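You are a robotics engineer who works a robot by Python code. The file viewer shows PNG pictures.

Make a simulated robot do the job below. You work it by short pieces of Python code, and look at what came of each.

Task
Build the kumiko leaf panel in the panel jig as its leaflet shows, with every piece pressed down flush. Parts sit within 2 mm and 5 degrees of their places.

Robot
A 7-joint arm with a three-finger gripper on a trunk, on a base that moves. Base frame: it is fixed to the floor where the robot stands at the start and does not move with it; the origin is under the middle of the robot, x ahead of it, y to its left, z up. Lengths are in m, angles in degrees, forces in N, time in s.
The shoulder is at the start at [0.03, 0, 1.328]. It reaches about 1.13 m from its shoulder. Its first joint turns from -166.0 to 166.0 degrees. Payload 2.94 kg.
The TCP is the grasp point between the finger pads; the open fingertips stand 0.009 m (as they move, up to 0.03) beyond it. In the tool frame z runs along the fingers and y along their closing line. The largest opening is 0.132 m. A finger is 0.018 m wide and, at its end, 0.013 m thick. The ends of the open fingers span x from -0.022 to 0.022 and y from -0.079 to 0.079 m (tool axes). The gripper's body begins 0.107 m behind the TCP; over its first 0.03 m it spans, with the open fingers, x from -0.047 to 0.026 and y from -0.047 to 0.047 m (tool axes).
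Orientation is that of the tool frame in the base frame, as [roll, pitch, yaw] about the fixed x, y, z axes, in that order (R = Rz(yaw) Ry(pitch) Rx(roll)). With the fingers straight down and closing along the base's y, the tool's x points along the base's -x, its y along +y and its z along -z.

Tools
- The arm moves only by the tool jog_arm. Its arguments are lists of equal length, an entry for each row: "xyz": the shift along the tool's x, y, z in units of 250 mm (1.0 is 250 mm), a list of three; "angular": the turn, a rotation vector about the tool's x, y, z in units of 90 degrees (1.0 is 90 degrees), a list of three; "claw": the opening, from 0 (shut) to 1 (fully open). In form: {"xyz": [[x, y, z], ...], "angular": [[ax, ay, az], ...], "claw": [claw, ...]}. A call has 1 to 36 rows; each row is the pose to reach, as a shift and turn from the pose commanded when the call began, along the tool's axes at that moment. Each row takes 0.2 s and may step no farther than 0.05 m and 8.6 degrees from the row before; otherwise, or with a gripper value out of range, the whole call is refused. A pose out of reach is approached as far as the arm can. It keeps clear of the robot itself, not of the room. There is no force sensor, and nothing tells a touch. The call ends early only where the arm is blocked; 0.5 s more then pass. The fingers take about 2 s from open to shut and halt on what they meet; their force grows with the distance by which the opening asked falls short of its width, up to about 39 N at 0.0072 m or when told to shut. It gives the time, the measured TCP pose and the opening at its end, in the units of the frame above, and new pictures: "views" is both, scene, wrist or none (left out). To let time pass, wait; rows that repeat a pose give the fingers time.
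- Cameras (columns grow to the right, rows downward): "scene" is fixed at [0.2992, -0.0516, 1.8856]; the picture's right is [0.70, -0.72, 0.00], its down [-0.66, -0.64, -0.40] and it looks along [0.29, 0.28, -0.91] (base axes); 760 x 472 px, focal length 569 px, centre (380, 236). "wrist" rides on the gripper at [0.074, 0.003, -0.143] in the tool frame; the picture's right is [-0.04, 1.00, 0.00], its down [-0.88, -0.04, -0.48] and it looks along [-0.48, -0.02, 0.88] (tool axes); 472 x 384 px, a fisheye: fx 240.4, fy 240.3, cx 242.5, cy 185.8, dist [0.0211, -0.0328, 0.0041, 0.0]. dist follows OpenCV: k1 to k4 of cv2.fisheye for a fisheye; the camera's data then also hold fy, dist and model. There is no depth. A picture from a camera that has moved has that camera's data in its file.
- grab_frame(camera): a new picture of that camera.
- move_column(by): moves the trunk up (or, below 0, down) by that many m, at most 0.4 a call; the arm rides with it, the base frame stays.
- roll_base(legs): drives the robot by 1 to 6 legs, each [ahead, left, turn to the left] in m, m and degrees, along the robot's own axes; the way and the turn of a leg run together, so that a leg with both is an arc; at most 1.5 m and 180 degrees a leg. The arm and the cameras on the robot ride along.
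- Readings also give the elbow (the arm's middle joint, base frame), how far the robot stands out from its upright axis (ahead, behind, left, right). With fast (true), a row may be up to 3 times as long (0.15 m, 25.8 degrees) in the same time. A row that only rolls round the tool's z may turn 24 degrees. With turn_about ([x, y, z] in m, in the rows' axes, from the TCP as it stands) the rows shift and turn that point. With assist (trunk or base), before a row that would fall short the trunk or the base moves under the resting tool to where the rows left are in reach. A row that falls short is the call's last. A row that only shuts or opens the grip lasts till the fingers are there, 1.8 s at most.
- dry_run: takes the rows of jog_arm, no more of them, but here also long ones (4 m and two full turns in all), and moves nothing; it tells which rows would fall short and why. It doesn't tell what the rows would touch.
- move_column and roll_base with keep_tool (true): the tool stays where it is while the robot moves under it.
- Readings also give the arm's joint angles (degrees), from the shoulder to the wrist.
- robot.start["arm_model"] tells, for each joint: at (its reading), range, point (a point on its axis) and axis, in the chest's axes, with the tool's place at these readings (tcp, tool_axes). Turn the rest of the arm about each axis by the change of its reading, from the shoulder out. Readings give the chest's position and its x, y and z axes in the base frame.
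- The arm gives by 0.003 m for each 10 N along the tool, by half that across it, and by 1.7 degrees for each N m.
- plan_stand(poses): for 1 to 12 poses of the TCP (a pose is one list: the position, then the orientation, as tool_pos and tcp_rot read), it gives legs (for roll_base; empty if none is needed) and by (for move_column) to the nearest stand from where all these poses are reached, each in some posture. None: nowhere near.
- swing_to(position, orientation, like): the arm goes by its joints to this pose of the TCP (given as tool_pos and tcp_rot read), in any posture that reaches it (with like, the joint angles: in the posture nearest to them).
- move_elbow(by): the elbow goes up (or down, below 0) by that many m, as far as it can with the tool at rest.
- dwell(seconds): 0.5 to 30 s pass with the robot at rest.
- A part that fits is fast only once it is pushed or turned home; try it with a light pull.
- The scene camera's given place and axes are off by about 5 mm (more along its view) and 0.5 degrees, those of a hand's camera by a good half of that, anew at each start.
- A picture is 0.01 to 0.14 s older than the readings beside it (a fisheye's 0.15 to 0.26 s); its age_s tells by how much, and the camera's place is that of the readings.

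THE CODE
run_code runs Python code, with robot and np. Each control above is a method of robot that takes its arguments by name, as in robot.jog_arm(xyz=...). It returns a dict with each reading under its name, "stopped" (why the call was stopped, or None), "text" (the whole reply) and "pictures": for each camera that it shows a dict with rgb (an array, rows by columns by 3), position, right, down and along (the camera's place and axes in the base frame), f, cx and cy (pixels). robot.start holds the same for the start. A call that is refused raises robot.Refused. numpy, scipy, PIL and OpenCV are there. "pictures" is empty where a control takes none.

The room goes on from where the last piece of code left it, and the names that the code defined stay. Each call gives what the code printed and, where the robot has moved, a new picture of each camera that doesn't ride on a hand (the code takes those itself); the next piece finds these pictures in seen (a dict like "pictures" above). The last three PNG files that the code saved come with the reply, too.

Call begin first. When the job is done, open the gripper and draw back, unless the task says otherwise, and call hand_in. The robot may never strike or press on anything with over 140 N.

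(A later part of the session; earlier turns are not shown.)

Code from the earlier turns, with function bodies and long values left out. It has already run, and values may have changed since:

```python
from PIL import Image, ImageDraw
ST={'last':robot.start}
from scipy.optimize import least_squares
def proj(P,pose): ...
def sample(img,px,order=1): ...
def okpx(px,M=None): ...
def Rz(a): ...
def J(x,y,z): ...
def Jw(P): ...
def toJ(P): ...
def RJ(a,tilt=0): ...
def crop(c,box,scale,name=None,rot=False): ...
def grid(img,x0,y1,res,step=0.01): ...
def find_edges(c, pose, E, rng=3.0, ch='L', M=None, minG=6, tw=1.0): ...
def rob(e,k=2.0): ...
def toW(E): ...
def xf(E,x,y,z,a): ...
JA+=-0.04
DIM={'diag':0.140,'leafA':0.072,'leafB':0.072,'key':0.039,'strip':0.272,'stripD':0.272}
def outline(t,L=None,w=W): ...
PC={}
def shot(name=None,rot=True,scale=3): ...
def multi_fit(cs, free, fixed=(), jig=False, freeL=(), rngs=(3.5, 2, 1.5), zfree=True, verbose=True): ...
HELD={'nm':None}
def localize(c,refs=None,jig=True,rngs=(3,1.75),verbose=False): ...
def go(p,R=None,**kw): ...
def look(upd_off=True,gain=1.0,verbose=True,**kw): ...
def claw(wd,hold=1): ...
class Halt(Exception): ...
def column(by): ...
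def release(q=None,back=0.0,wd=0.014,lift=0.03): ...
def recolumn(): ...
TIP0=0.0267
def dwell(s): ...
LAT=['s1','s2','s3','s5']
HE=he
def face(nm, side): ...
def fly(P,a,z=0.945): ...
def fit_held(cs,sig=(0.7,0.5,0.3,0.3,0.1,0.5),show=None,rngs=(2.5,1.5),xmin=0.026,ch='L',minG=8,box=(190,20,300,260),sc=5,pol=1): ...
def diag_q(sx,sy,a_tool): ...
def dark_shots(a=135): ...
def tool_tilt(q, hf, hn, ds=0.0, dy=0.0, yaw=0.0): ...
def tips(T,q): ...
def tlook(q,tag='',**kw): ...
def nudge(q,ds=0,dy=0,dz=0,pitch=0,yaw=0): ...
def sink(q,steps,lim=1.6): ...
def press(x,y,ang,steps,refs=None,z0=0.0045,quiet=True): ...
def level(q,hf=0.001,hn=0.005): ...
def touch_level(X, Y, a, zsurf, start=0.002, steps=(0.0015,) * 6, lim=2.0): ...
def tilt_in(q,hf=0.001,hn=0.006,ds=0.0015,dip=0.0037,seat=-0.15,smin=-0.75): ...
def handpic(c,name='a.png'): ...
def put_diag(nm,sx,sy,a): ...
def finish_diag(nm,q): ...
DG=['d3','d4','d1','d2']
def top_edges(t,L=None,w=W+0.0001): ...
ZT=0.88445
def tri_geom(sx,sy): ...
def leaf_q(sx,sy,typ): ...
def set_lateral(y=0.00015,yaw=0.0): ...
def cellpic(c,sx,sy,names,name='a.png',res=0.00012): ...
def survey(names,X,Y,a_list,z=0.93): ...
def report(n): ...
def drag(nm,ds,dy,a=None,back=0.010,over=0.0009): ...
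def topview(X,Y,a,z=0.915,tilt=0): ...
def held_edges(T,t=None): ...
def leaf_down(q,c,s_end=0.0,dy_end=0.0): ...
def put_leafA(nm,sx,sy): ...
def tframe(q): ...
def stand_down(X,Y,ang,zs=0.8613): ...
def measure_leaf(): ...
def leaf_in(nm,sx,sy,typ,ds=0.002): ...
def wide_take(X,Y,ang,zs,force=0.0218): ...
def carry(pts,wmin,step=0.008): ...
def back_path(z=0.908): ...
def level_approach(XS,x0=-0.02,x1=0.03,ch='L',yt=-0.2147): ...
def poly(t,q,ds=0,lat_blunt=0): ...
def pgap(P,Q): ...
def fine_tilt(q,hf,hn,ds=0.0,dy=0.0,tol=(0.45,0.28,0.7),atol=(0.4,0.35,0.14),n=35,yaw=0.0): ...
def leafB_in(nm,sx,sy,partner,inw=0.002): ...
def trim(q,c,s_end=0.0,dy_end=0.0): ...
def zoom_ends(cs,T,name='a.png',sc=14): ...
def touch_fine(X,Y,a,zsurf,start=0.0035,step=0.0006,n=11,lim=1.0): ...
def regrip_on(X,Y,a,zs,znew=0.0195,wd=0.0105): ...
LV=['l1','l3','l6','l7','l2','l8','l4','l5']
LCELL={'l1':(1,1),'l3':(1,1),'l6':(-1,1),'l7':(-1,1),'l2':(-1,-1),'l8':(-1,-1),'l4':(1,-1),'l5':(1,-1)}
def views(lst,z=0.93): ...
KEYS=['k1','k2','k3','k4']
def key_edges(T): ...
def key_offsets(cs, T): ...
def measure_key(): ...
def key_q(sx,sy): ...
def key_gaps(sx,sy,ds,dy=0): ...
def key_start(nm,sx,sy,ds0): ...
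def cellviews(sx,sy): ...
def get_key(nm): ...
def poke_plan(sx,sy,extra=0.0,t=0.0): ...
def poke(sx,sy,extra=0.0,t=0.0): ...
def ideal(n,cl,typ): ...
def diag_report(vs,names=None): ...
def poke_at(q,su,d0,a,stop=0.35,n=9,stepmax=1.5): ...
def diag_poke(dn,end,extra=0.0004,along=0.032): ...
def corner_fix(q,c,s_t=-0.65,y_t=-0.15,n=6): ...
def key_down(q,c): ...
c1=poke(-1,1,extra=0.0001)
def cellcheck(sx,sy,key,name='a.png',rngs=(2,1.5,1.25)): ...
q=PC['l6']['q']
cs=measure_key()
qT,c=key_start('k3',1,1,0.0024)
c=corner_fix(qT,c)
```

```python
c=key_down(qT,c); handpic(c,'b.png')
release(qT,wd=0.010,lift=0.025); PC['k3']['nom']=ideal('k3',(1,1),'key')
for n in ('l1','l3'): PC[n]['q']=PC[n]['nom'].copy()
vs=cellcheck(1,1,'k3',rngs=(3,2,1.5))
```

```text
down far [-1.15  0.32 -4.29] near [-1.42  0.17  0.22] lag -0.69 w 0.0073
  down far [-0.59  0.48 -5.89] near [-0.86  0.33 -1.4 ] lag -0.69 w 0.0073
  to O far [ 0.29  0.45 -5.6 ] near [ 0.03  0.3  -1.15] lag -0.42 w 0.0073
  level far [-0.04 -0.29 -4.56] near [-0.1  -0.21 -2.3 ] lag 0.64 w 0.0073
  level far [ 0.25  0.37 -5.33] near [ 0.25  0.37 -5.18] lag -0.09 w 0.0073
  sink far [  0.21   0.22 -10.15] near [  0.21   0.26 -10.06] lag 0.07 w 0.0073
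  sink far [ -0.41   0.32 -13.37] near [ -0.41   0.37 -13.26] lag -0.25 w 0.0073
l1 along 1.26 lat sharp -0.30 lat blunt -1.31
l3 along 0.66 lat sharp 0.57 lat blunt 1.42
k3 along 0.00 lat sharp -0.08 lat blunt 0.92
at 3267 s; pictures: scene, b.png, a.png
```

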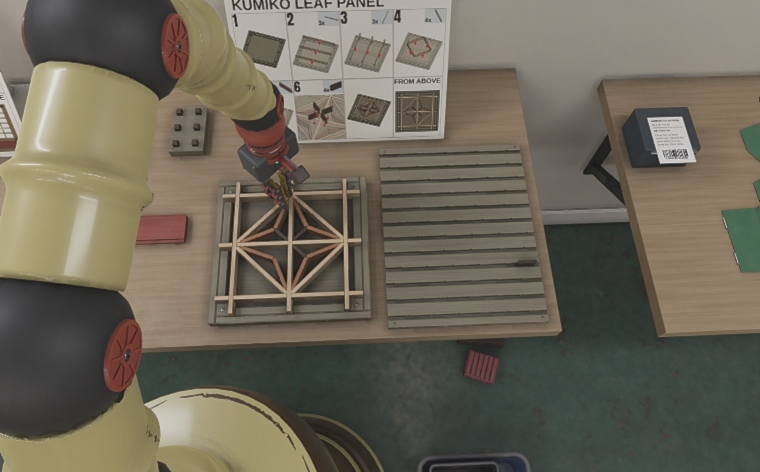

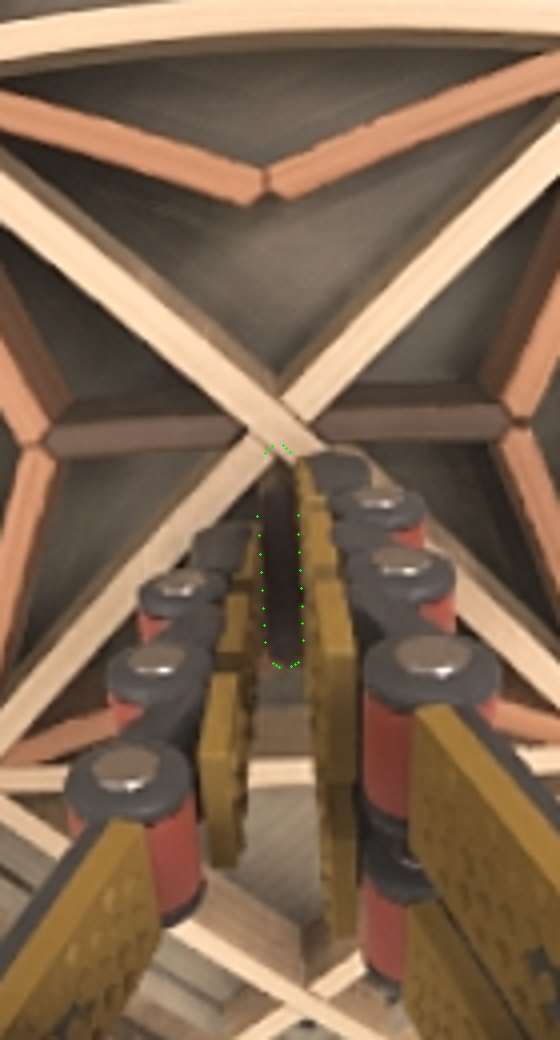

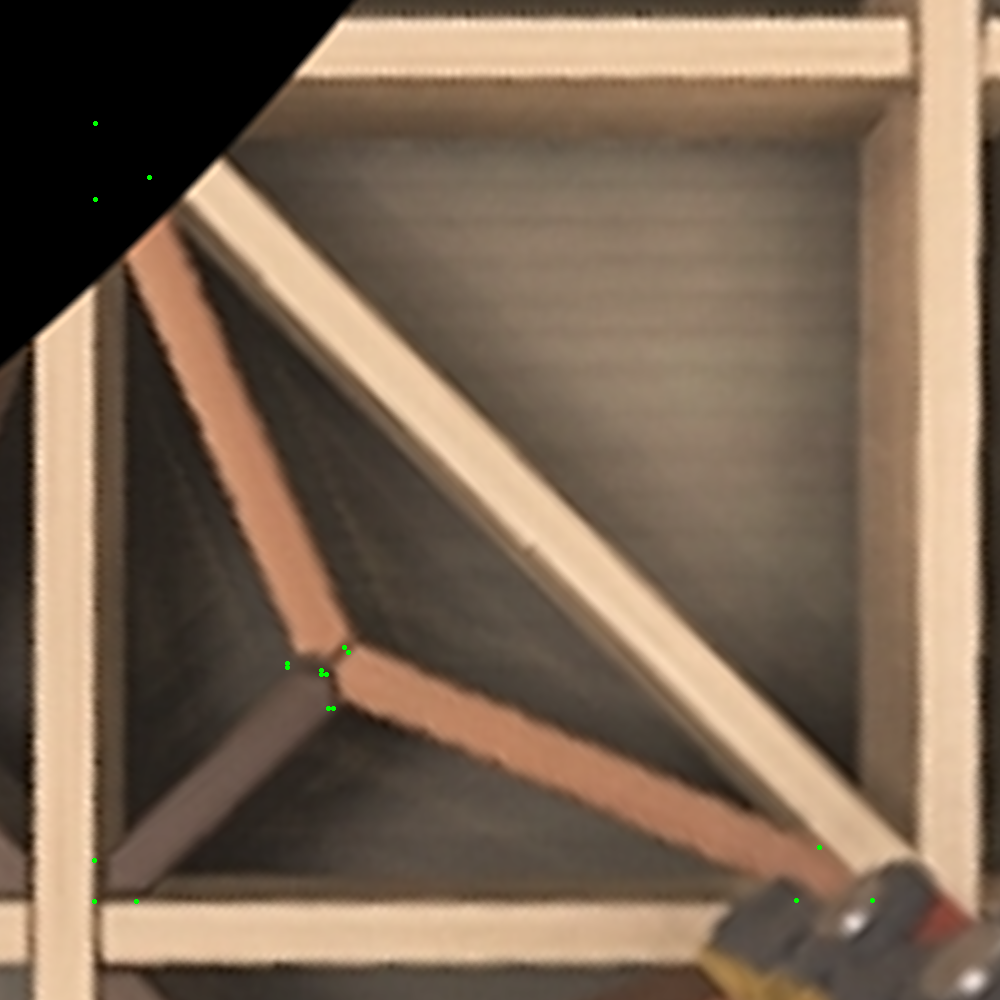

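```python
cs=get_key('k4'); set_lateral(y=-0.00005)
c1=poke(1,1,extra=-0.0004)
for n in ('l1','l3'): PC[n]['q']=PC[n]['nom'].copy()
vs=cellcheck(1,1,'k3')
```

```text
at [452.84 -54.96 896.99] err [ 0.84 -0.15  0.09] aerr [-0.26 -0.24  0.11] w 0.0143
grip 0.0068
[-0.62 -0.26 19.79]
 touch lag 2.42 z 18.21 was 19.79 pitch -0.05 was -0.0
 near [ 0.44 -0.34] 20 far [ 1.22 -0.2 ] 20
 in hand [ 0.22  0.15 18.21] w 0.0068
 r target 53.51 start 58.56 gaps at start [4.03 3.9 ] 3.9 at target {'l1': -0.66, 'l3': -0.78}
 fine 1 pos [-0.47 -0.04  0.89] [-0.17 -0.11 -0.17] OK
  poke dn far [-0.22  4.91 -2.2 ] near [-0.22  4.79 -2.35] lag 0.23 w 0.0068
  poke dn far [-0.28  4.75 -7.28] near [-0.28  4.65 -7.42] lag 0.65 w 0.0068
  poke dn far [ -0.33   4.54 -11.91] near [ -0.33   4.44 -12.03] lag 0.39 w 0.0068
  push far [  0.4    3.39 -12.62] near [  0.4    3.28 -12.74] lag -0.32 w 0.0068
  push far [  0.38   2.05 -12.32] near [  0.38   1.94 -12.44] lag -0.02 w 0.0068
  push far [  0.3    0.8  -12.55] near [  0.3    0.7  -12.67] lag -0.25 w 0.0068
  push far [  0.32  -0.13 -12.34] near [  0.32  -0.23 -12.46] lag -0.04 w 0.0068
l1 along 0.83 lat sharp -0.37 lat blunt -0.39
l3 along -1.82 lat sharp 0.18 lat blunt -0.04
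k3 along 0.00 lat sharp -0.16 lat blunt 0.42
at 3338 s; pictures: scene, a.png
```

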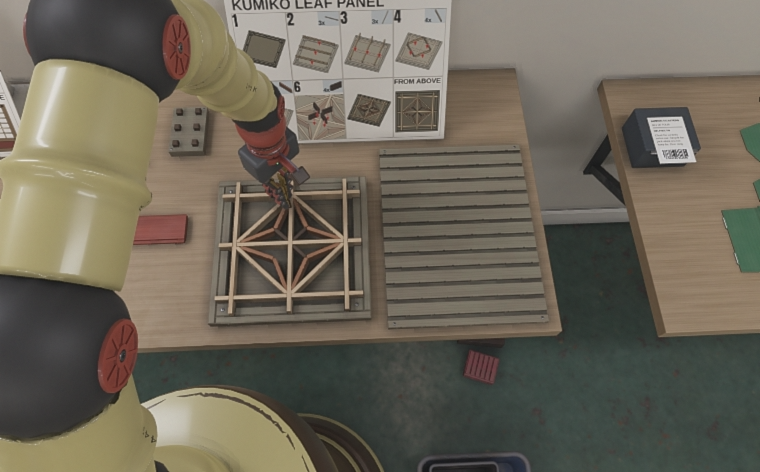

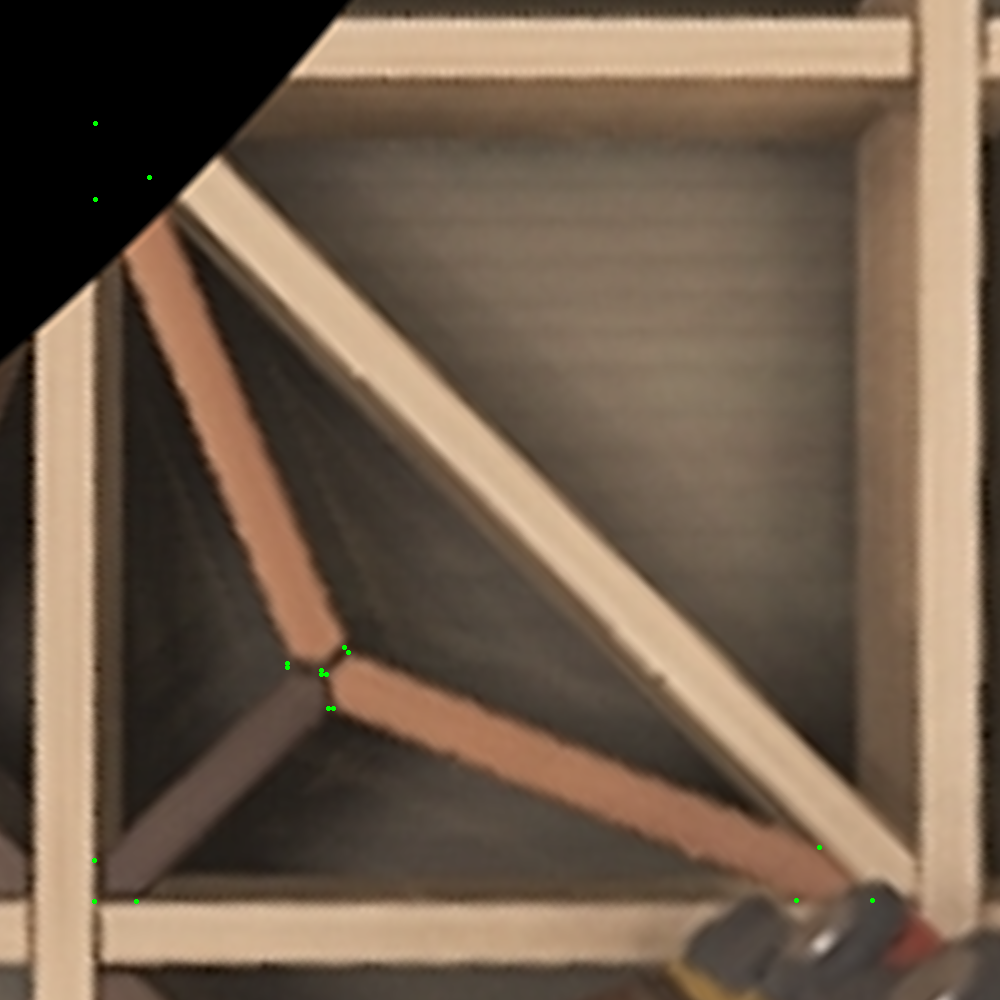

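```python
def seg_edges(t,segs):
    o=outline(t); out=[]
    for i,j,f0,f1,n in segs:
        a_,b_=o[i],o[j]; tt=(b_-a_)/np.linalg.norm(b_-a_); nn=np.array([tt[1],-tt[0]])
        for f_ in np.linspace(f0,f1,n): p=a_+f_*(b_-a_); out.append([p[0],p[1],0,tt[0],tt[1],0,nn[0],nn[1],0])
    return np.array(out)
def fit_part(n,vs,rngs=(3,2,1.5),ch='R',minG=8,start=None):
    t=PC[n]['t']; leaf=t.startswith('leaf')
    E0=seg_edges(t,[(1,2,0.15,0.95,16),(4,5,0.05,0.85,16)]+([(2,3,0.3,0.7,4),(3,4,0.3,0.7,4)] if leaf else []))
    q=(PC[n]['nom'] if start is None else start).copy(); q[2]=ZT-0.0003; x=np.zeros(3)
    mk=lambda x:np.array([*(q[:2]+(Rz(q[3])@[x[0]*1e-3,x[1]*1e-3,0])[:2]),q[2],q[3]+x[2]])
    for rng in rngs:
        O=[]
        for c in vs:
            E=toW(xf(E0,*mk(x))); p,nn,ok,g=find_edges(c,c['pose'],E,rng,M=c['M'],minG=minG,ch=ch,tw=0.5)
            v=c['pose'][0]-E[:,:3]; tn=(v*E[:,6:9]).sum(1)/v[:,2]   # >0: the side face is seen
            ok&=(tn<0.06)&(tn>-0.45); O.append((c,np.where(ok)[0],p[ok],nn[ok]))
        def f(x):
            E=toW(xf(E0,*mk(x[:3]))); 
            return np.concatenate([rob(((proj(E[i,:3],c['pose'])-p)*nn).sum(1)/0.25) for c,i,p,nn in O if len(i)]+[x[:3]/4])
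        x=least_squares(f,x,max_nfev=10).x
    PC[n]['q']=mk(x); cnt=[sum(int(((i>=a_)&(i<b_)).sum()) for c,i,p,nn in O) for a_,b_ in ((0,16),(16,32),(32,40))]
    d=Rz(PC[n]['nom'][3]).T@(PC[n]['q']-PC[n]['nom'])[:3]*1000; da=PC[n]['q'][3]-PC[n]['nom'][3]; L=DIM[t]*500
    print('%s along %5.2f lat %5.2f ang %5.2f | centre %.2f | lat sharp %5.2f blunt %5.2f'%(n,d[0],d[1],da,np.hypot(d[0],d[1]),d[1]+L*np.radians(da),d[1]-L*np.radians(da)),cnt)
def full_views():
    lst=[]
    for (sx,sy),als in (((-1,-1),(235,180,135)),((-1,1),(180,135,90)),((1,1),(90,45,0)),((1,-1),(45,0,-45))):
        for (x_,y_),a in zip(((0.031,0.031),(0.045,0.045),(0.02,0.02)),als): lst.append((x_*sx,y_*sy,a))
    vs=views(lst)
    for c in vs: localize(c,refs=LAT,jig=False)
    return vs
FV=full_views()
for n in LV: fit_part(n,FV)
KCELL={'k1':(1,-1),'k2':(-1,1),'k3':(1,1),'k4':(-1,-1)}
for n in ('k1','k2','k3'): fit_part(n,FV,ch='RG',minG=3)
diag_report(FV)
def mean_ortho(vs,x0,x1,y0,y1,res,z=ZT,rmax=0.06):
    X,Y=np.meshgrid(np.arange(x0,x1,res),np.arange(y1,y0,-res)); P=Jw(np.stack([X,Y,np.full_like(X,z)],-1)); acc=0; ws=1e-9
    for c in vs:
        px=proj(P,c['pose']); ok=okpx(px.reshape(-1,2),c['M']).reshape(X.shape); cj=toJ(c['pose'][0])
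        w=ok*np.exp(-((X-cj[0])**2+(Y-cj[1])**2)/rmax**2); acc=acc+sample(c['rgb'],px)*w[...,None]; ws=ws+w
    return np.clip(acc/ws[...,None],0,255).astype(np.uint8)
def marks(img,x0,y1,res,names):
    im=Image.fromarray(img); d=ImageDraw.Draw(im)
    for n in names:
        for p_ in poly('diag' if n in DG else PC[n]['t'],PC[n]['nom']): X=(p_[0]-x0)/res;Y=(y1-p_[1])/res; d.ellipse([X-1.5,Y-1.5,X+1.5,Y+1.5],fill=(0,255,0))
    return im
PC['k4']['nom']=ideal('k4',(-1,-1),'key')
marks(mean_ortho(FV,-0.05,0.05,-0.05,0.05,0.0001),-0.05,0.05,0.0001,LV+KEYS).save('a.png')
```

```text
l1 along  0.56 lat  0.09 ang  0.20 | centre 0.57 | lat sharp  0.21 blunt -0.03 [31, 122, 28]
l3 along  0.34 lat -0.00 ang  0.14 | centre 0.34 | lat sharp  0.09 blunt -0.09 [93, 32, 40]
l6 along  0.06 lat -0.52 ang  0.62 | centre 0.52 | lat sharp -0.13 blunt -0.90 [117, 43, 28]
l7 along  0.73 lat  0.34 ang -0.56 | centre 0.80 | lat sharp -0.01 blunt  0.69 [47, 83, 40]
l2 along  0.96 lat  8.69 ang -18.02 | centre 8.74 | lat sharp -2.48 blunt 19.86 [16, 3, 0]
l8 along  0.03 lat  0.66 ang -0.97 | centre 0.66 | lat sharp  0.06 blunt  1.26 [47, 82, 36]
l4 along  0.03 lat -0.39 ang -0.19 | centre 0.39 | lat sharp -0.51 blunt -0.27 [48, 96, 28]
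l5 along  1.01 lat  0.15 ang -0.40 | centre 1.02 | lat sharp -0.10 blunt  0.40 [66, 48, 36]
k1 along  2.95 lat  0.68 ang  0.26 | centre 3.03 | lat sharp  0.77 blunt  0.59 [92, 100, 0]
k2 along  7.24 lat -0.11 ang  0.66 | centre 7.24 | lat sharp  0.11 blunt -0.33 [94, 97, 0]
k3 along  6.65 lat  0.31 ang -0.18 | centre 6.66 | lat sharp  0.25 blunt  0.37 [81, 111, 0]
d3 (1, 1) outward offset at x-end -0.17, y-end -0.16
d4 (-1, 1) outward offset at x-end 0.06, y-end -0.42
d1 (-1, -1) outward offset at x-end 0.31, y-end -0.43
d2 (1, -1) outward offset at x-end -0.00, y-end -0.08
at 3372 s; pictures: scene, a.png
```

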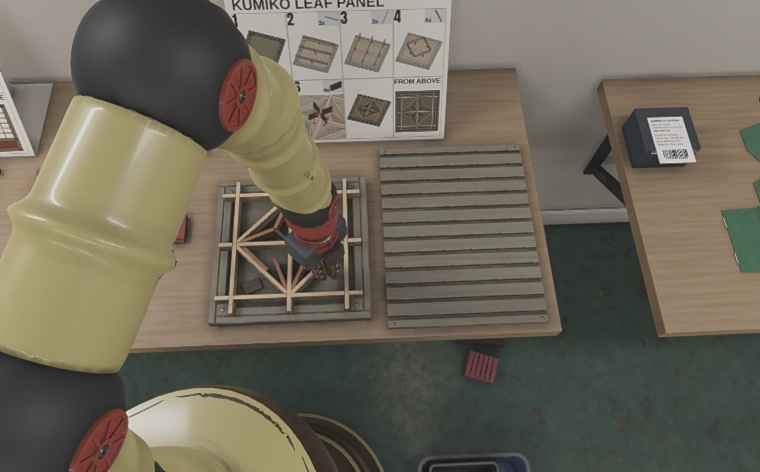

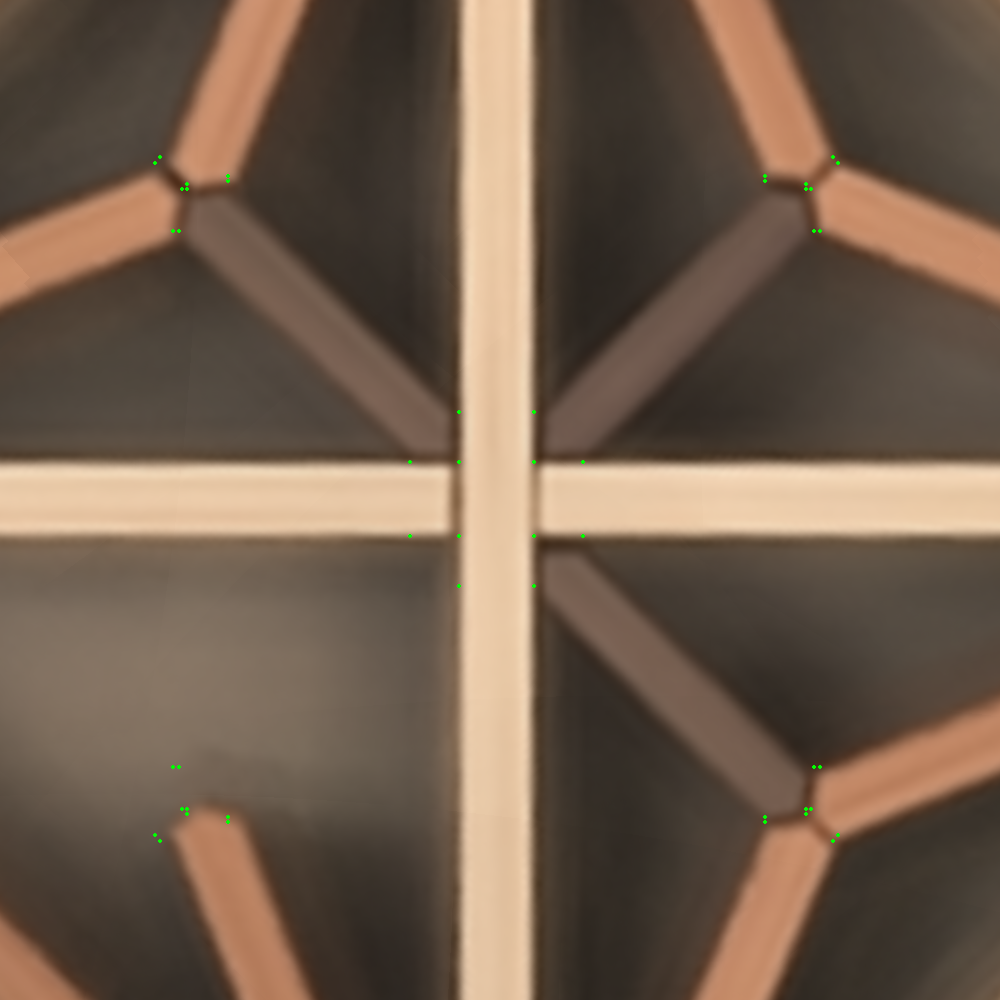

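```python
print([ (round(c['w']*1000,1), np.round(toJ(c['T'][0])*1000,1).tolist()) for c in vs+FV])
print(ST['last']['text'][:900])
tiles=[np.array(crop(c,(130,30,350,260),2)) for c in [vs[2]]+FV[:5]]
Image.fromarray(np.vstack([np.hstack(tiles[:3]),np.hstack(tiles[3:])])).save('a.png')
Image.fromarray(mean_ortho(FV[:3],-0.115,0.01,-0.115,0.01,0.00015,rmax=0.1)).save('b.png')
```

```text
[(6.8, [88.6, 80.9, 930.1]), (6.8, [81.4, -18.2, 929.7]), (6.8, [-12.0, 87.2, 929.4]), (6.8, [-73.9, -88.0, 928.5]), (2.0, [-115.3, -41.4, 928.5]), (2.0, [-65.6, 33.4, 927.9]), (2.0, [-101.3, 35.0, 928.8]), (2.0, [-92.0, 97.6, 928.7]), (2.0, [-14.9, 91.5, 928.4]), (2.0, [36.7, 101.8, 930.2]), (2.0, [98.0, 91.1, 931.0]), (2.0, [90.7, 13.9, 929.0]), (2.0, [84.1, 14.4, 930.2]), (2.0, [116.5, -51.3, 930.0]), (2.0, [67.2, -73.5, 929.6])]
time: 3372.3
tool_pos: [0.4957, 0.2623, 0.9302]
tcp_rot: [-179.9, 0.1, 92.0]
gripper_width: 0.002
joint angles: [46.5, 19.3, 45.1, 103.5, 0.4, 11.9, 112.3]
elbow: [0.376, 0.2044, 1.5947]
trunk travel left (down, up): [-0.389, 0.151]
robot x, y, heading: [0.1005, 0.056, 71.2]
stands out: [0.417, 0.297, 0.287, 0.37]
chest position: [0.1053, 0.0584, 1.3249]
chest axes: [[0.3228, 0.9464, -0.0031], [-0.9464, 0.3229, 0.0018], [0.0027, 0.0024, 1.0]]
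at 3372 s; pictures: a.png, b.png
```

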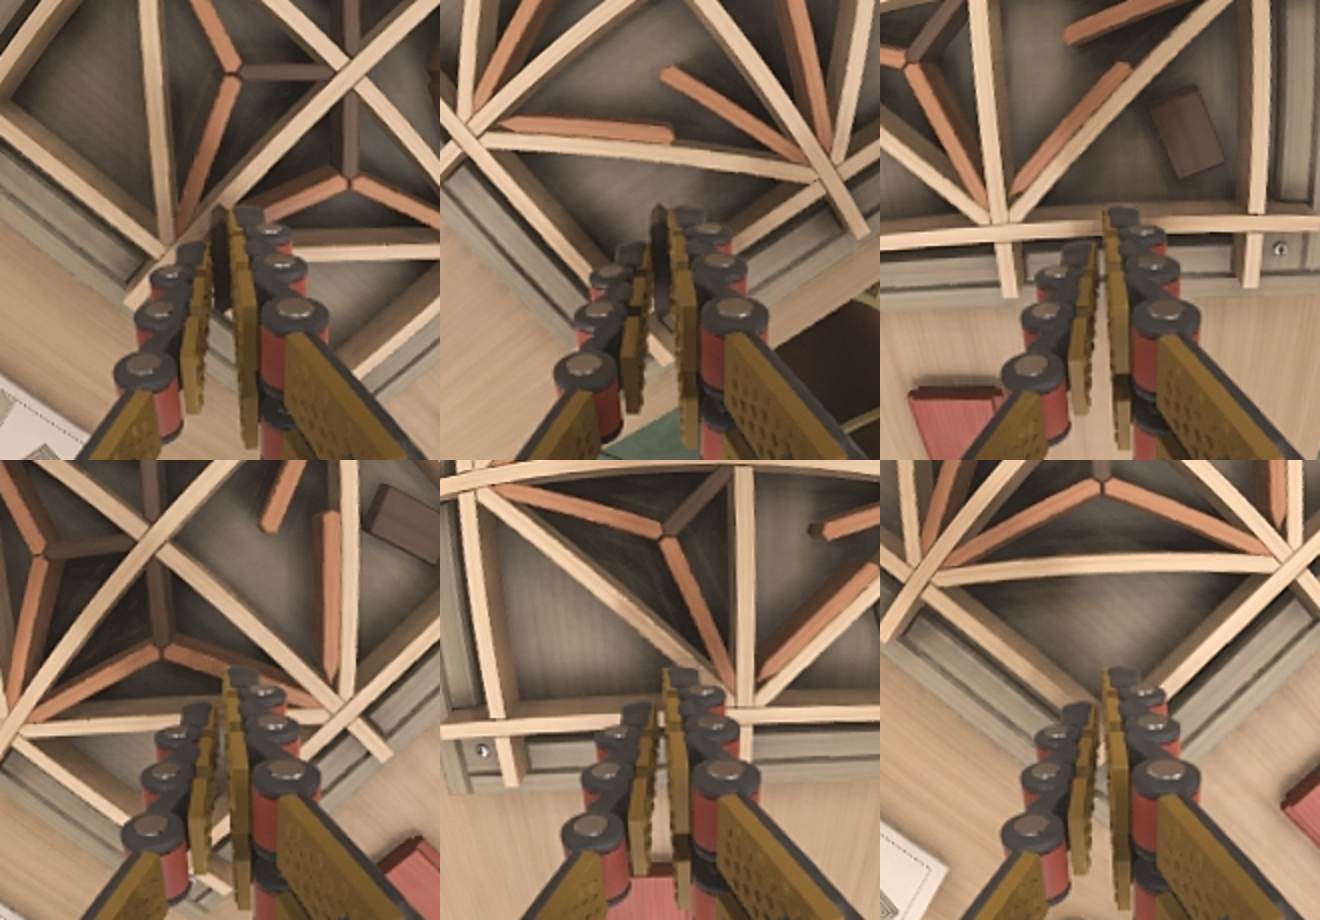

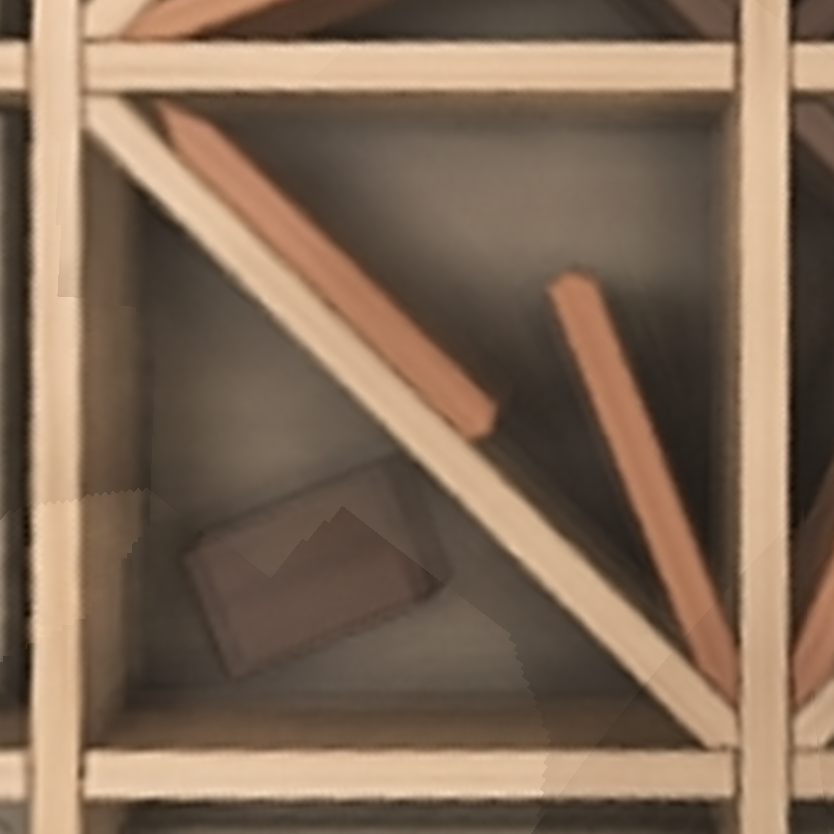

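```python
HELD['nm']=None; PC['k4']['held']=True
claw(0.030); fly(J(-0.25,-0.09,0),180,0.96); dwell(1.0); cF=shot(); print(cF['w'])
box=(170,100,330,240); sc=6
im=crop(cF,box,sc); d=ImageDraw.Draw(im)
def line3(P,col):
    px=proj(np.array(P),HE); d.line([((u-box[0]+.5)*sc,(v-box[1]+.5)*sc) for u,v in px],fill=col)
for xx,ys in ((0.022,np.arange(0.015,0.0501,0.005)),(0.009,-np.arange(0.015,0.0501,0.005))):
    for y in ys: line3([(xx,y,z) for z in np.linspace(0.0298,-0.02,8)],(0,255,0))
    for h in np.arange(0,0.0501,0.01): line3([(xx,y,0.0298-h) for y in ys],(0,200,255))
im.save('a.png'); crop(cF,box,sc,'b.png')
```

```text
0.03
at 3384 s; pictures: scene, a.png, b.png
```

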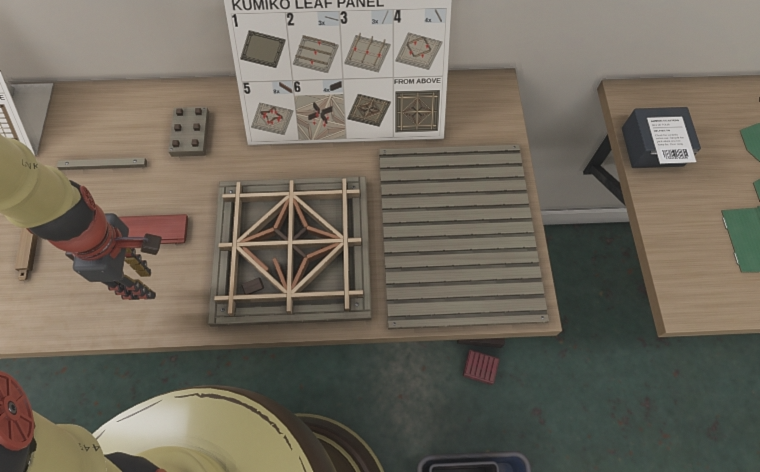

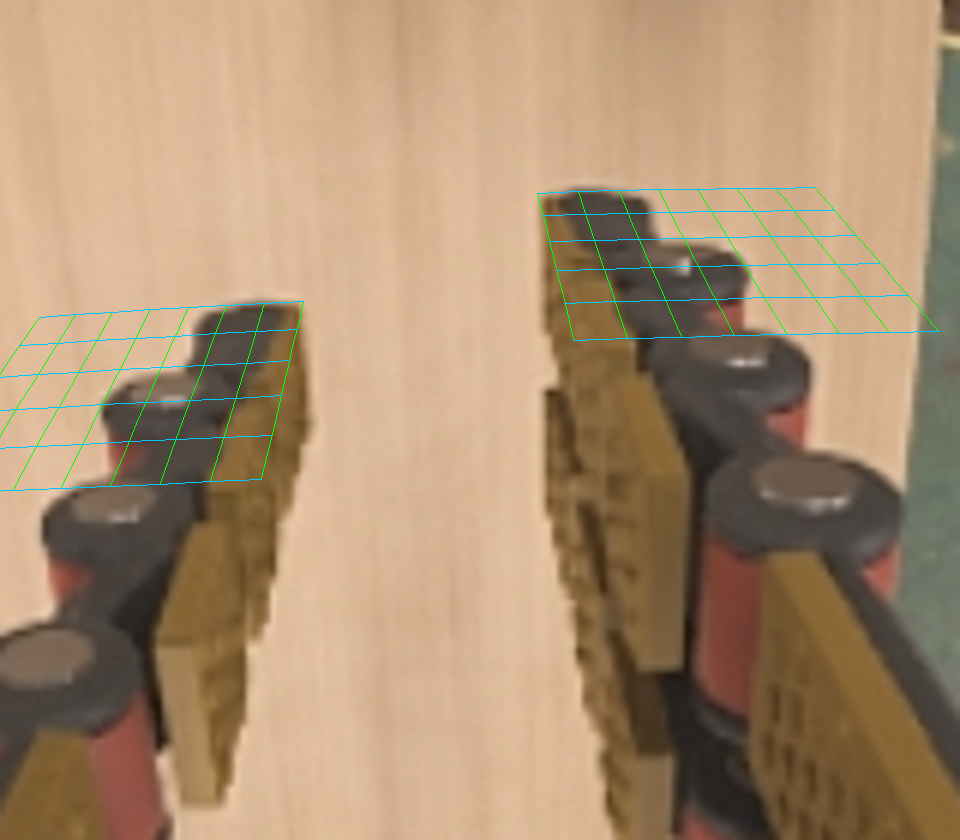

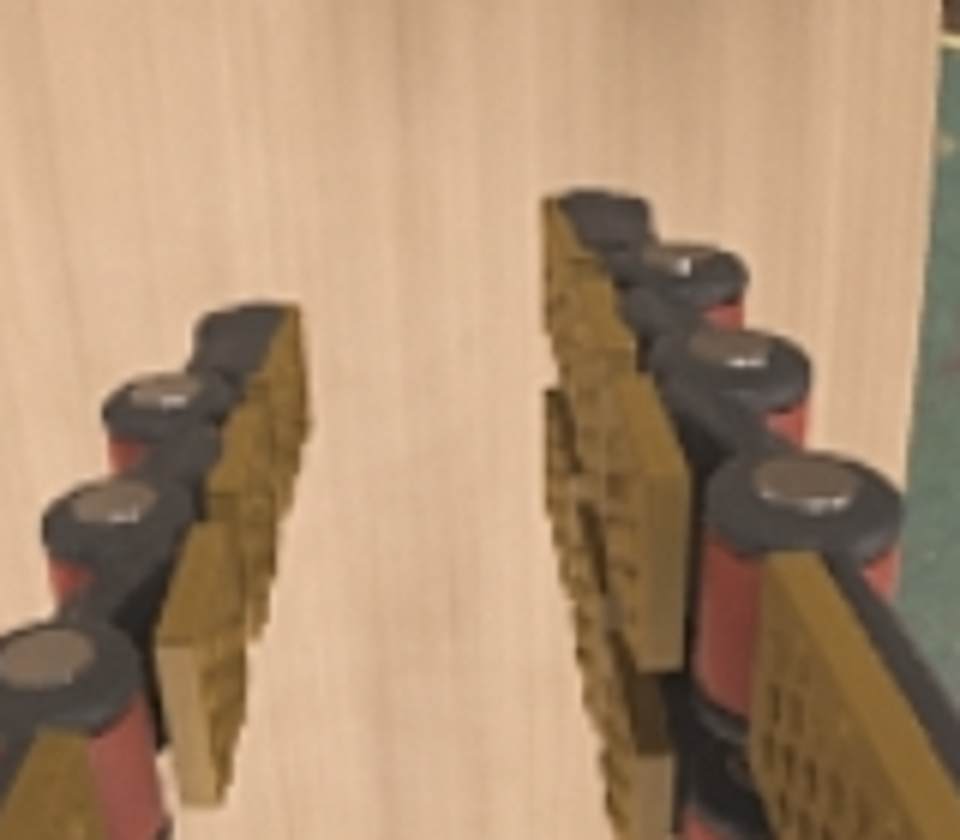

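```python
ZF=ZT-0.0237
claw(0.012)
KV=views([(-0.068,-0.072,180),(-0.066,-0.074,135),(-0.07,-0.07,90)],z=0.93)
for c in KV: localize(c,refs=LAT,jig=False)
img=mean_ortho(KV,-0.11,-0.02,-0.11,-0.035,0.0001,z=ZF+0.007,rmax=0.2); img=(255*(img/255.)**0.7).astype(np.uint8)
grid(img,-0.11,-0.035,0.0001).save('a.png')
grid(mean_ortho(KV,-0.115,0.005,-0.115,0.005,0.00013,rmax=0.2),-0.115,0.005,0.00013).save('b.png')
```

```text
at 3393 s; pictures: scene, a.png, b.png
```

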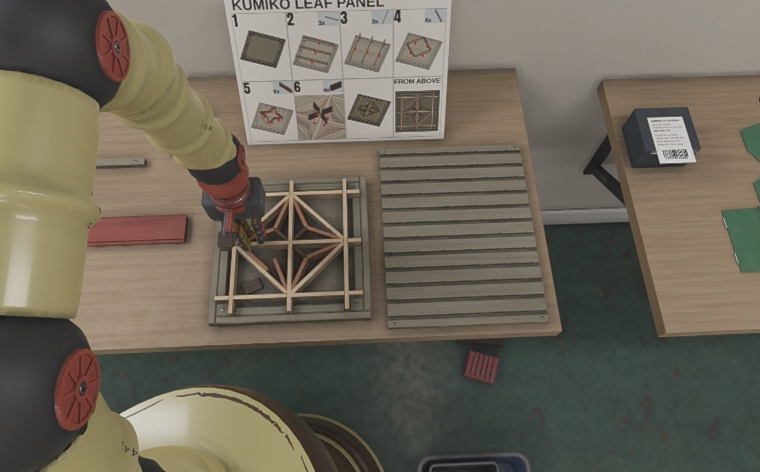

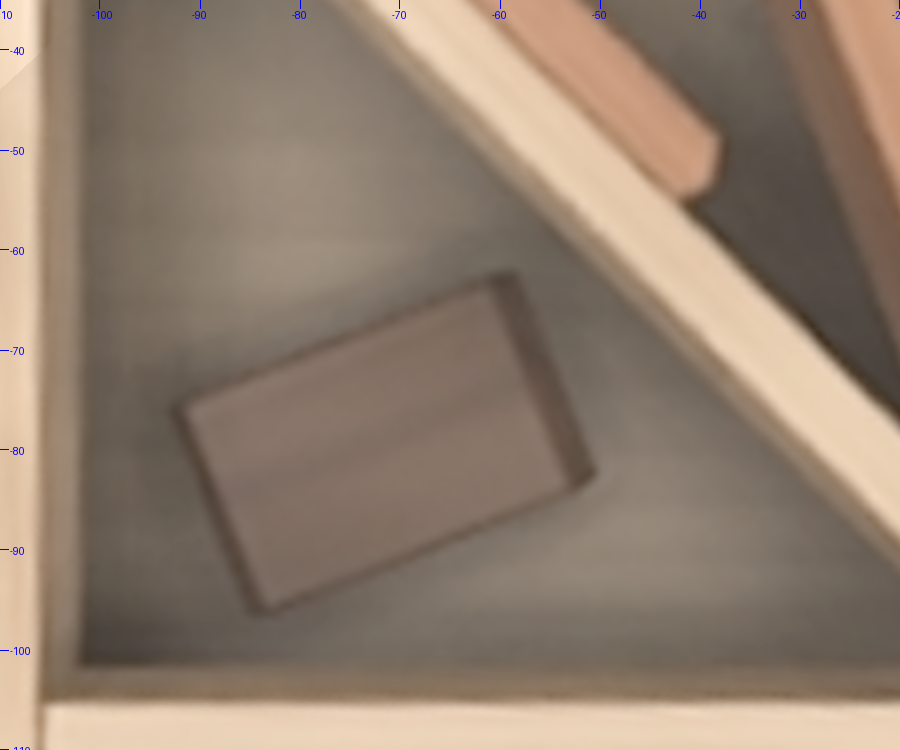

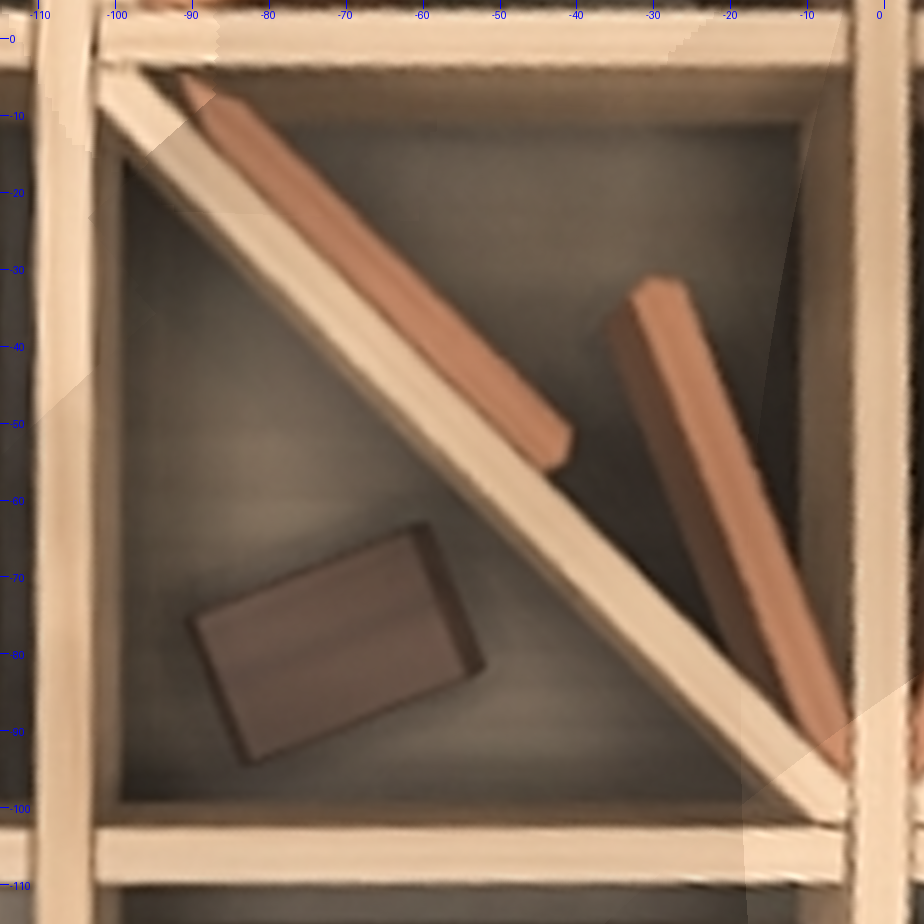

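```python
from scipy.optimize import linprog
WALLS=[face('s6',(1,0)),face('s3',(0,1)),face('d1',(-1,-1))]
print(WALLS)
def foot(w): 
    h=w/2+0.013; return np.array([(-.022,h),(.022,h),(-.009,-h),(.009,-h)])
def tool_axes(a):
    R=Rz(-JA)@RJ(a); return R[:2,0],R[:2,1]
def margins(P,a,w):
    ex,ey=tool_axes(a); F=foot(w); pts=np.array(P)+F[:,:1]*ex+F[:,1:]*ey
    return np.array([((pts@n)-d).min() for n,d in WALLS])*1000
def best(a,w):
    m=margins((0,0),a,w)/1000; A=np.array([[-n[0],-n[1],1] for n,d in WALLS]); s=linprog([0,0,-1],A_ub=A,b_ub=m,bounds=[(None,None)]*3); return s.x*1000
print(tool_axes(180),tool_axes(0))
for a in range(-80,241,10): print(a,np.round(best(a,0.028),1))
```

```text
[(array([ 1.    , -0.0004]), np.float64(-0.10321328906195533)), (array([0.0008, 1.    ]), np.float64(-0.10265533231148764)), (array([-0.7031, -0.7111]), np.float64(0.07874486111745109))]
(array([ 1., -0.]), array([-0., -1.])) (array([-1., -0.]), array([0., 1.]))
-80 [-75.  -85.6   0.1]
-70 [-74.6 -84.7   0.2]
-60 [-75.3 -81.2   0.1]
-50 [-75.9 -77.5   0.8]
-40 [-78.1 -75.2   0.9]
-30 [-81.8 -74.6   0.1]
-20 [-85.4 -74.    0.2]
-10 [-86.2 -74.4   0. ]
0 [-82.3 -76.6  -1.1]
10 [-79.1 -76.6  -2.2]
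20 [-75.8 -76.6  -2.4]
30 [-72.5 -76.5  -1.8]
40 [-69.2 -76.3  -0.2]
50 [-66.2 -76.1   2.2]
60 [-63.9 -76.4   5. ]
70 [-65.5 -80.1   4.8]
80 [-68.5 -81.2   4.4]
90 [-73.4 -77.8   2.8]
100 [-73.1 -76.5  -0.2]
110 [-72.8 -75.1  -2.4]
120 [-72.6 -73.7  -3.7]
130 [-72.4 -72.4  -4. ]
140 [-73.  -71.8  -4. ]
150 [-74.4 -71.9  -3.7]
160 [-75.8 -72.2  -2.4]
170 [-77.2 -72.5  -0.3]
180 [-78.5 -72.8   2.7]
190 [-82.  -67.9   4.3]
200 [-80.9 -65.    4.7]
210 [-77.2 -63.4   4.8]
220 [-76.7 -65.5   2.3]
230 [-76.9 -68.5  -0.1]
240 [-77.  -71.7  -1.7]
at 3393 s; pictures: none, as the robot has not moved
```

```python
def lk(tag=None):
    dwell(0.7); c=look(upd_off=False,verbose=False,refs=LAT,jig=False); c['lag']=(c['T'][0][2]-ST['want'][0][2])*1000
    if tag is not None: print(' ',tag,np.round(toJ(c['T'][0])*1000,2),'lag',round(c['lag'],2),'err',np.round(c['err'][0][:2],2),'w',c['w'])
    return c
def hover(P,a,R=None,zf=0.945,n=3,tol=0.7):
    R=RJ(a) if R is None else R; fly(P,a,zf); recolumn()
    for i in range(n):
        go(P,R); dwell(0.9); c=look(verbose=False,refs=LAT,jig=False,gain=0.7); e,ae=c['err']
        if np.abs(e).max()<tol and np.abs(ae).max()<0.4: break
    print(' hover',np.round(e,2),np.round(ae,2)); return c
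aK=202.; PK=np.array([-0.0716,-0.0792]); nK=np.array([-np.sin(np.radians(22)),np.cos(np.radians(22))])
P0=PK+nK*0.002; print(margins(P0,aK,0.001),margins(P0+nK*0.0165,aK,0.001))
claw(0.0); c=hover(J(*P0,ZT+TIP0+0.004),aK)
for by in (0.008,0.008,0.003,0.001,0.001,0.001,0.001,0.001):
    column(-by); c=lk('dn')
    if c['lag']>1.3: break
print('tip over floor',(c['T'][0][2]-TIP0-ZF)*1000); crop(c,(160,60,330,250),4,'a.png')
```

```text
[15.5664  4.4855 12.2653] [ 9.3787 19.7794  5.7333]
 hover [ 0.04 -0.39 -0.59] [ 0.14  0.04 -0.29]
  dn [-72.09 -77.75 906.23] lag -0.92 err [ 0.26 -0.41] w 0.0
  dn [-71.91 -77.37 897.82] lag -1.33 err [ 0.44 -0.02] w 0.0
  dn [-71.87 -77.23 895.29] lag -0.86 err [0.48 0.11] w 0.0
  dn [-71.82 -77.62 894.85] lag -0.3 err [ 0.53 -0.28] w 0.0
  dn [-71.83 -77.6  894.84] lag 0.69 err [ 0.52 -0.25] w 0.0
  dn [-71.82 -77.59 894.79] lag 1.64 err [ 0.52 -0.24] w 0.0
tip over floor 7.340169981462585
at 3410 s; pictures: scene, a.png
```

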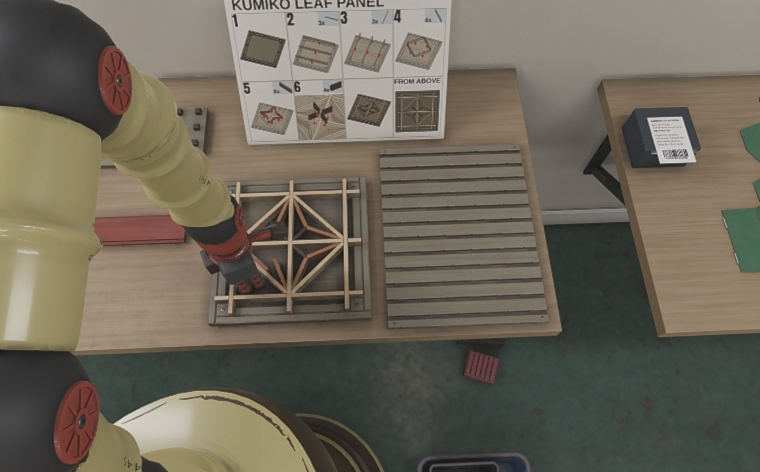

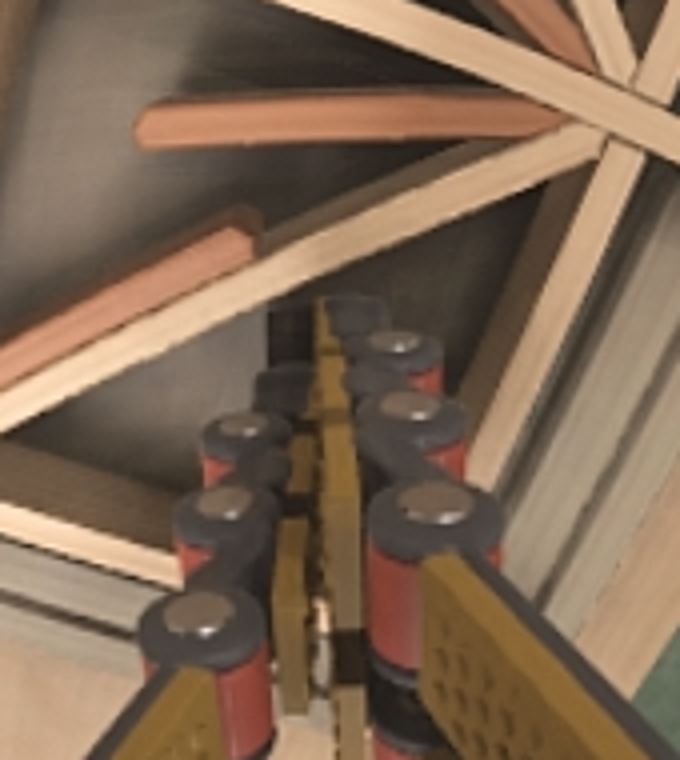

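```python
column(0.0008); c=lk('eased'); p,R=ST['want']; S0=toJ(c['T'][0])[:2]; D=np.array([-0.0082,0.0143])
for f_ in (0.35,0.7,1.0):
    go(p+Rz(JA)@[*(D*f_),0],R,step=0.002); c=lk('drag')
print('moved',np.round((toJ(c['T'][0])[:2]-S0)*1000,2)); crop(c,(160,60,330,250),4,'b.png')
column(0.012); column(0.02)
KV=views([(-0.078,-0.066,180),(-0.076,-0.068,135),(-0.08,-0.064,90)],z=0.935)
for c in KV: localize(c,refs=LAT,jig=False)
img=mean_ortho(KV,-0.11,-0.02,-0.11,-0.035,0.0001,z=ZF+0.007,rmax=0.2); img=(255*(img/255.)**0.7).astype(np.uint8)
grid(img,-0.11,-0.035,0.0001).save('a.png')
```

```text
eased [-71.84 -77.57 894.83] lag 0.88 err [ 0.51 -0.22] w 0.0
  drag [-74.63 -72.46 894.86] lag 0.91 err [ 0.59 -0.12] w 0.0
  drag [-77.29 -68.64 894.78] lag 0.83 err [ 0.8 -1.3] w 0.0
  drag [-80.67 -64.12 894.77] lag 0.82 err [-0.12 -1.08] w 0.0
moved [-8.83 13.44]
at 3426 s; pictures: scene, b.png, a.png
```

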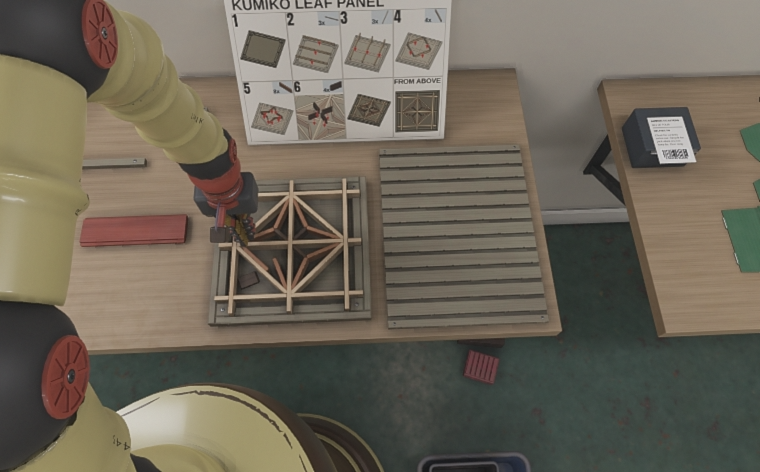

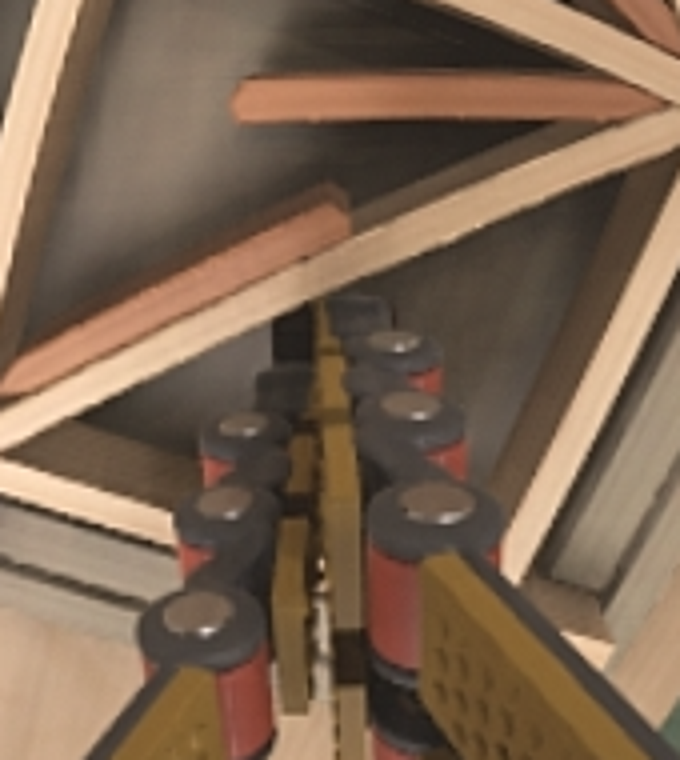

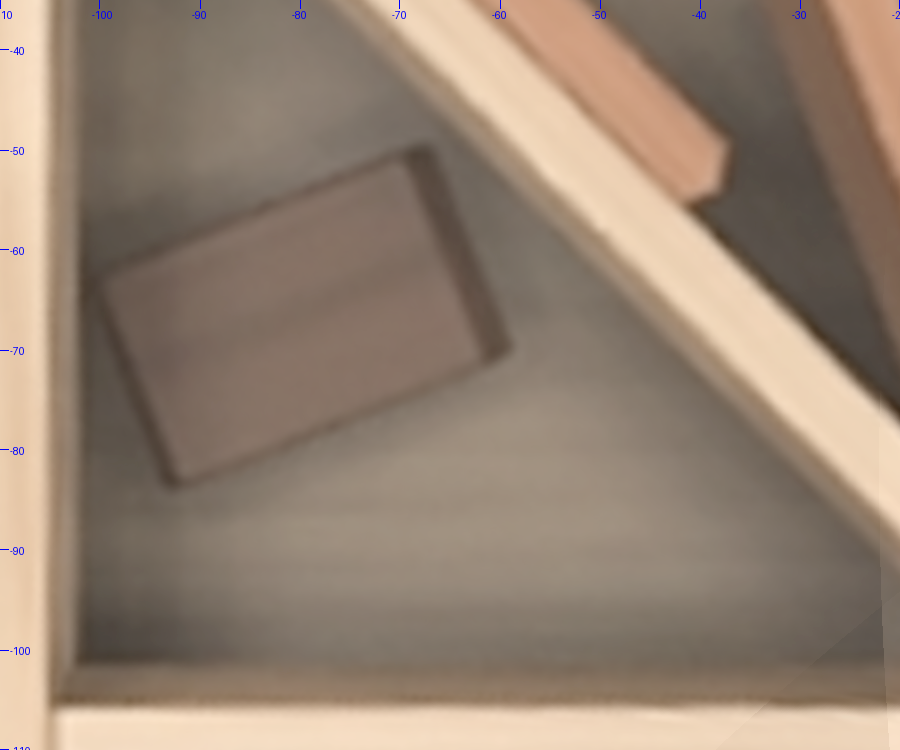

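```python
PG=np.array([-0.0800,-0.0662]); print(margins(PG,aK,0.0285))
claw(0.0285); c=hover(J(*PG,ZT+0.0297+0.003),aK,n=5,tol=0.6); lag0=c['err'][0][2]
for by in (0.006,0.006,0.005,0.0025,0.002,0.0015,0.001,0.001):
    column(-by); c=lk('dn'); h=(c['T'][0][2]-0.0297-ZF)*1000
    if c['lag']-lag0>1.3 or h<1.6: break
print('tip over floor',h); crop(c,(160,60,330,250),4,'a.png')
```

```text
[4.6801 2.8805 5.5253]
 hover [ 0.   -0.13  0.03] [-0.11 -0.06  0.01]
  dn [-79.87 -65.95 911.17] lag 0.02 err [0.13 0.25] w 0.0289
  dn [-79.75 -66.07 905.14] lag -0.01 err [0.25 0.13] w 0.0289
  dn [-79.67 -65.95 900.7 ] lag 0.55 err [0.33 0.25] w 0.0289
  dn [-80.45 -65.59 897.77] lag 0.12 err [-0.45  0.61] w 0.0289
  dn [-80.32 -66.15 896.04] lag 0.39 err [-0.32  0.05] w 0.0289
  dn [-80.24 -66.01 894.38] lag 0.23 err [-0.24  0.19] w 0.0289
  dn [-80.08 -65.7  893.47] lag 0.32 err [-0.08  0.5 ] w 0.0289
  dn [-79.94 -65.84 892.21] lag 0.06 err [0.06 0.36] w 0.0289
tip over floor 1.7550303869605655
at 3447 s; pictures: scene, a.png
```

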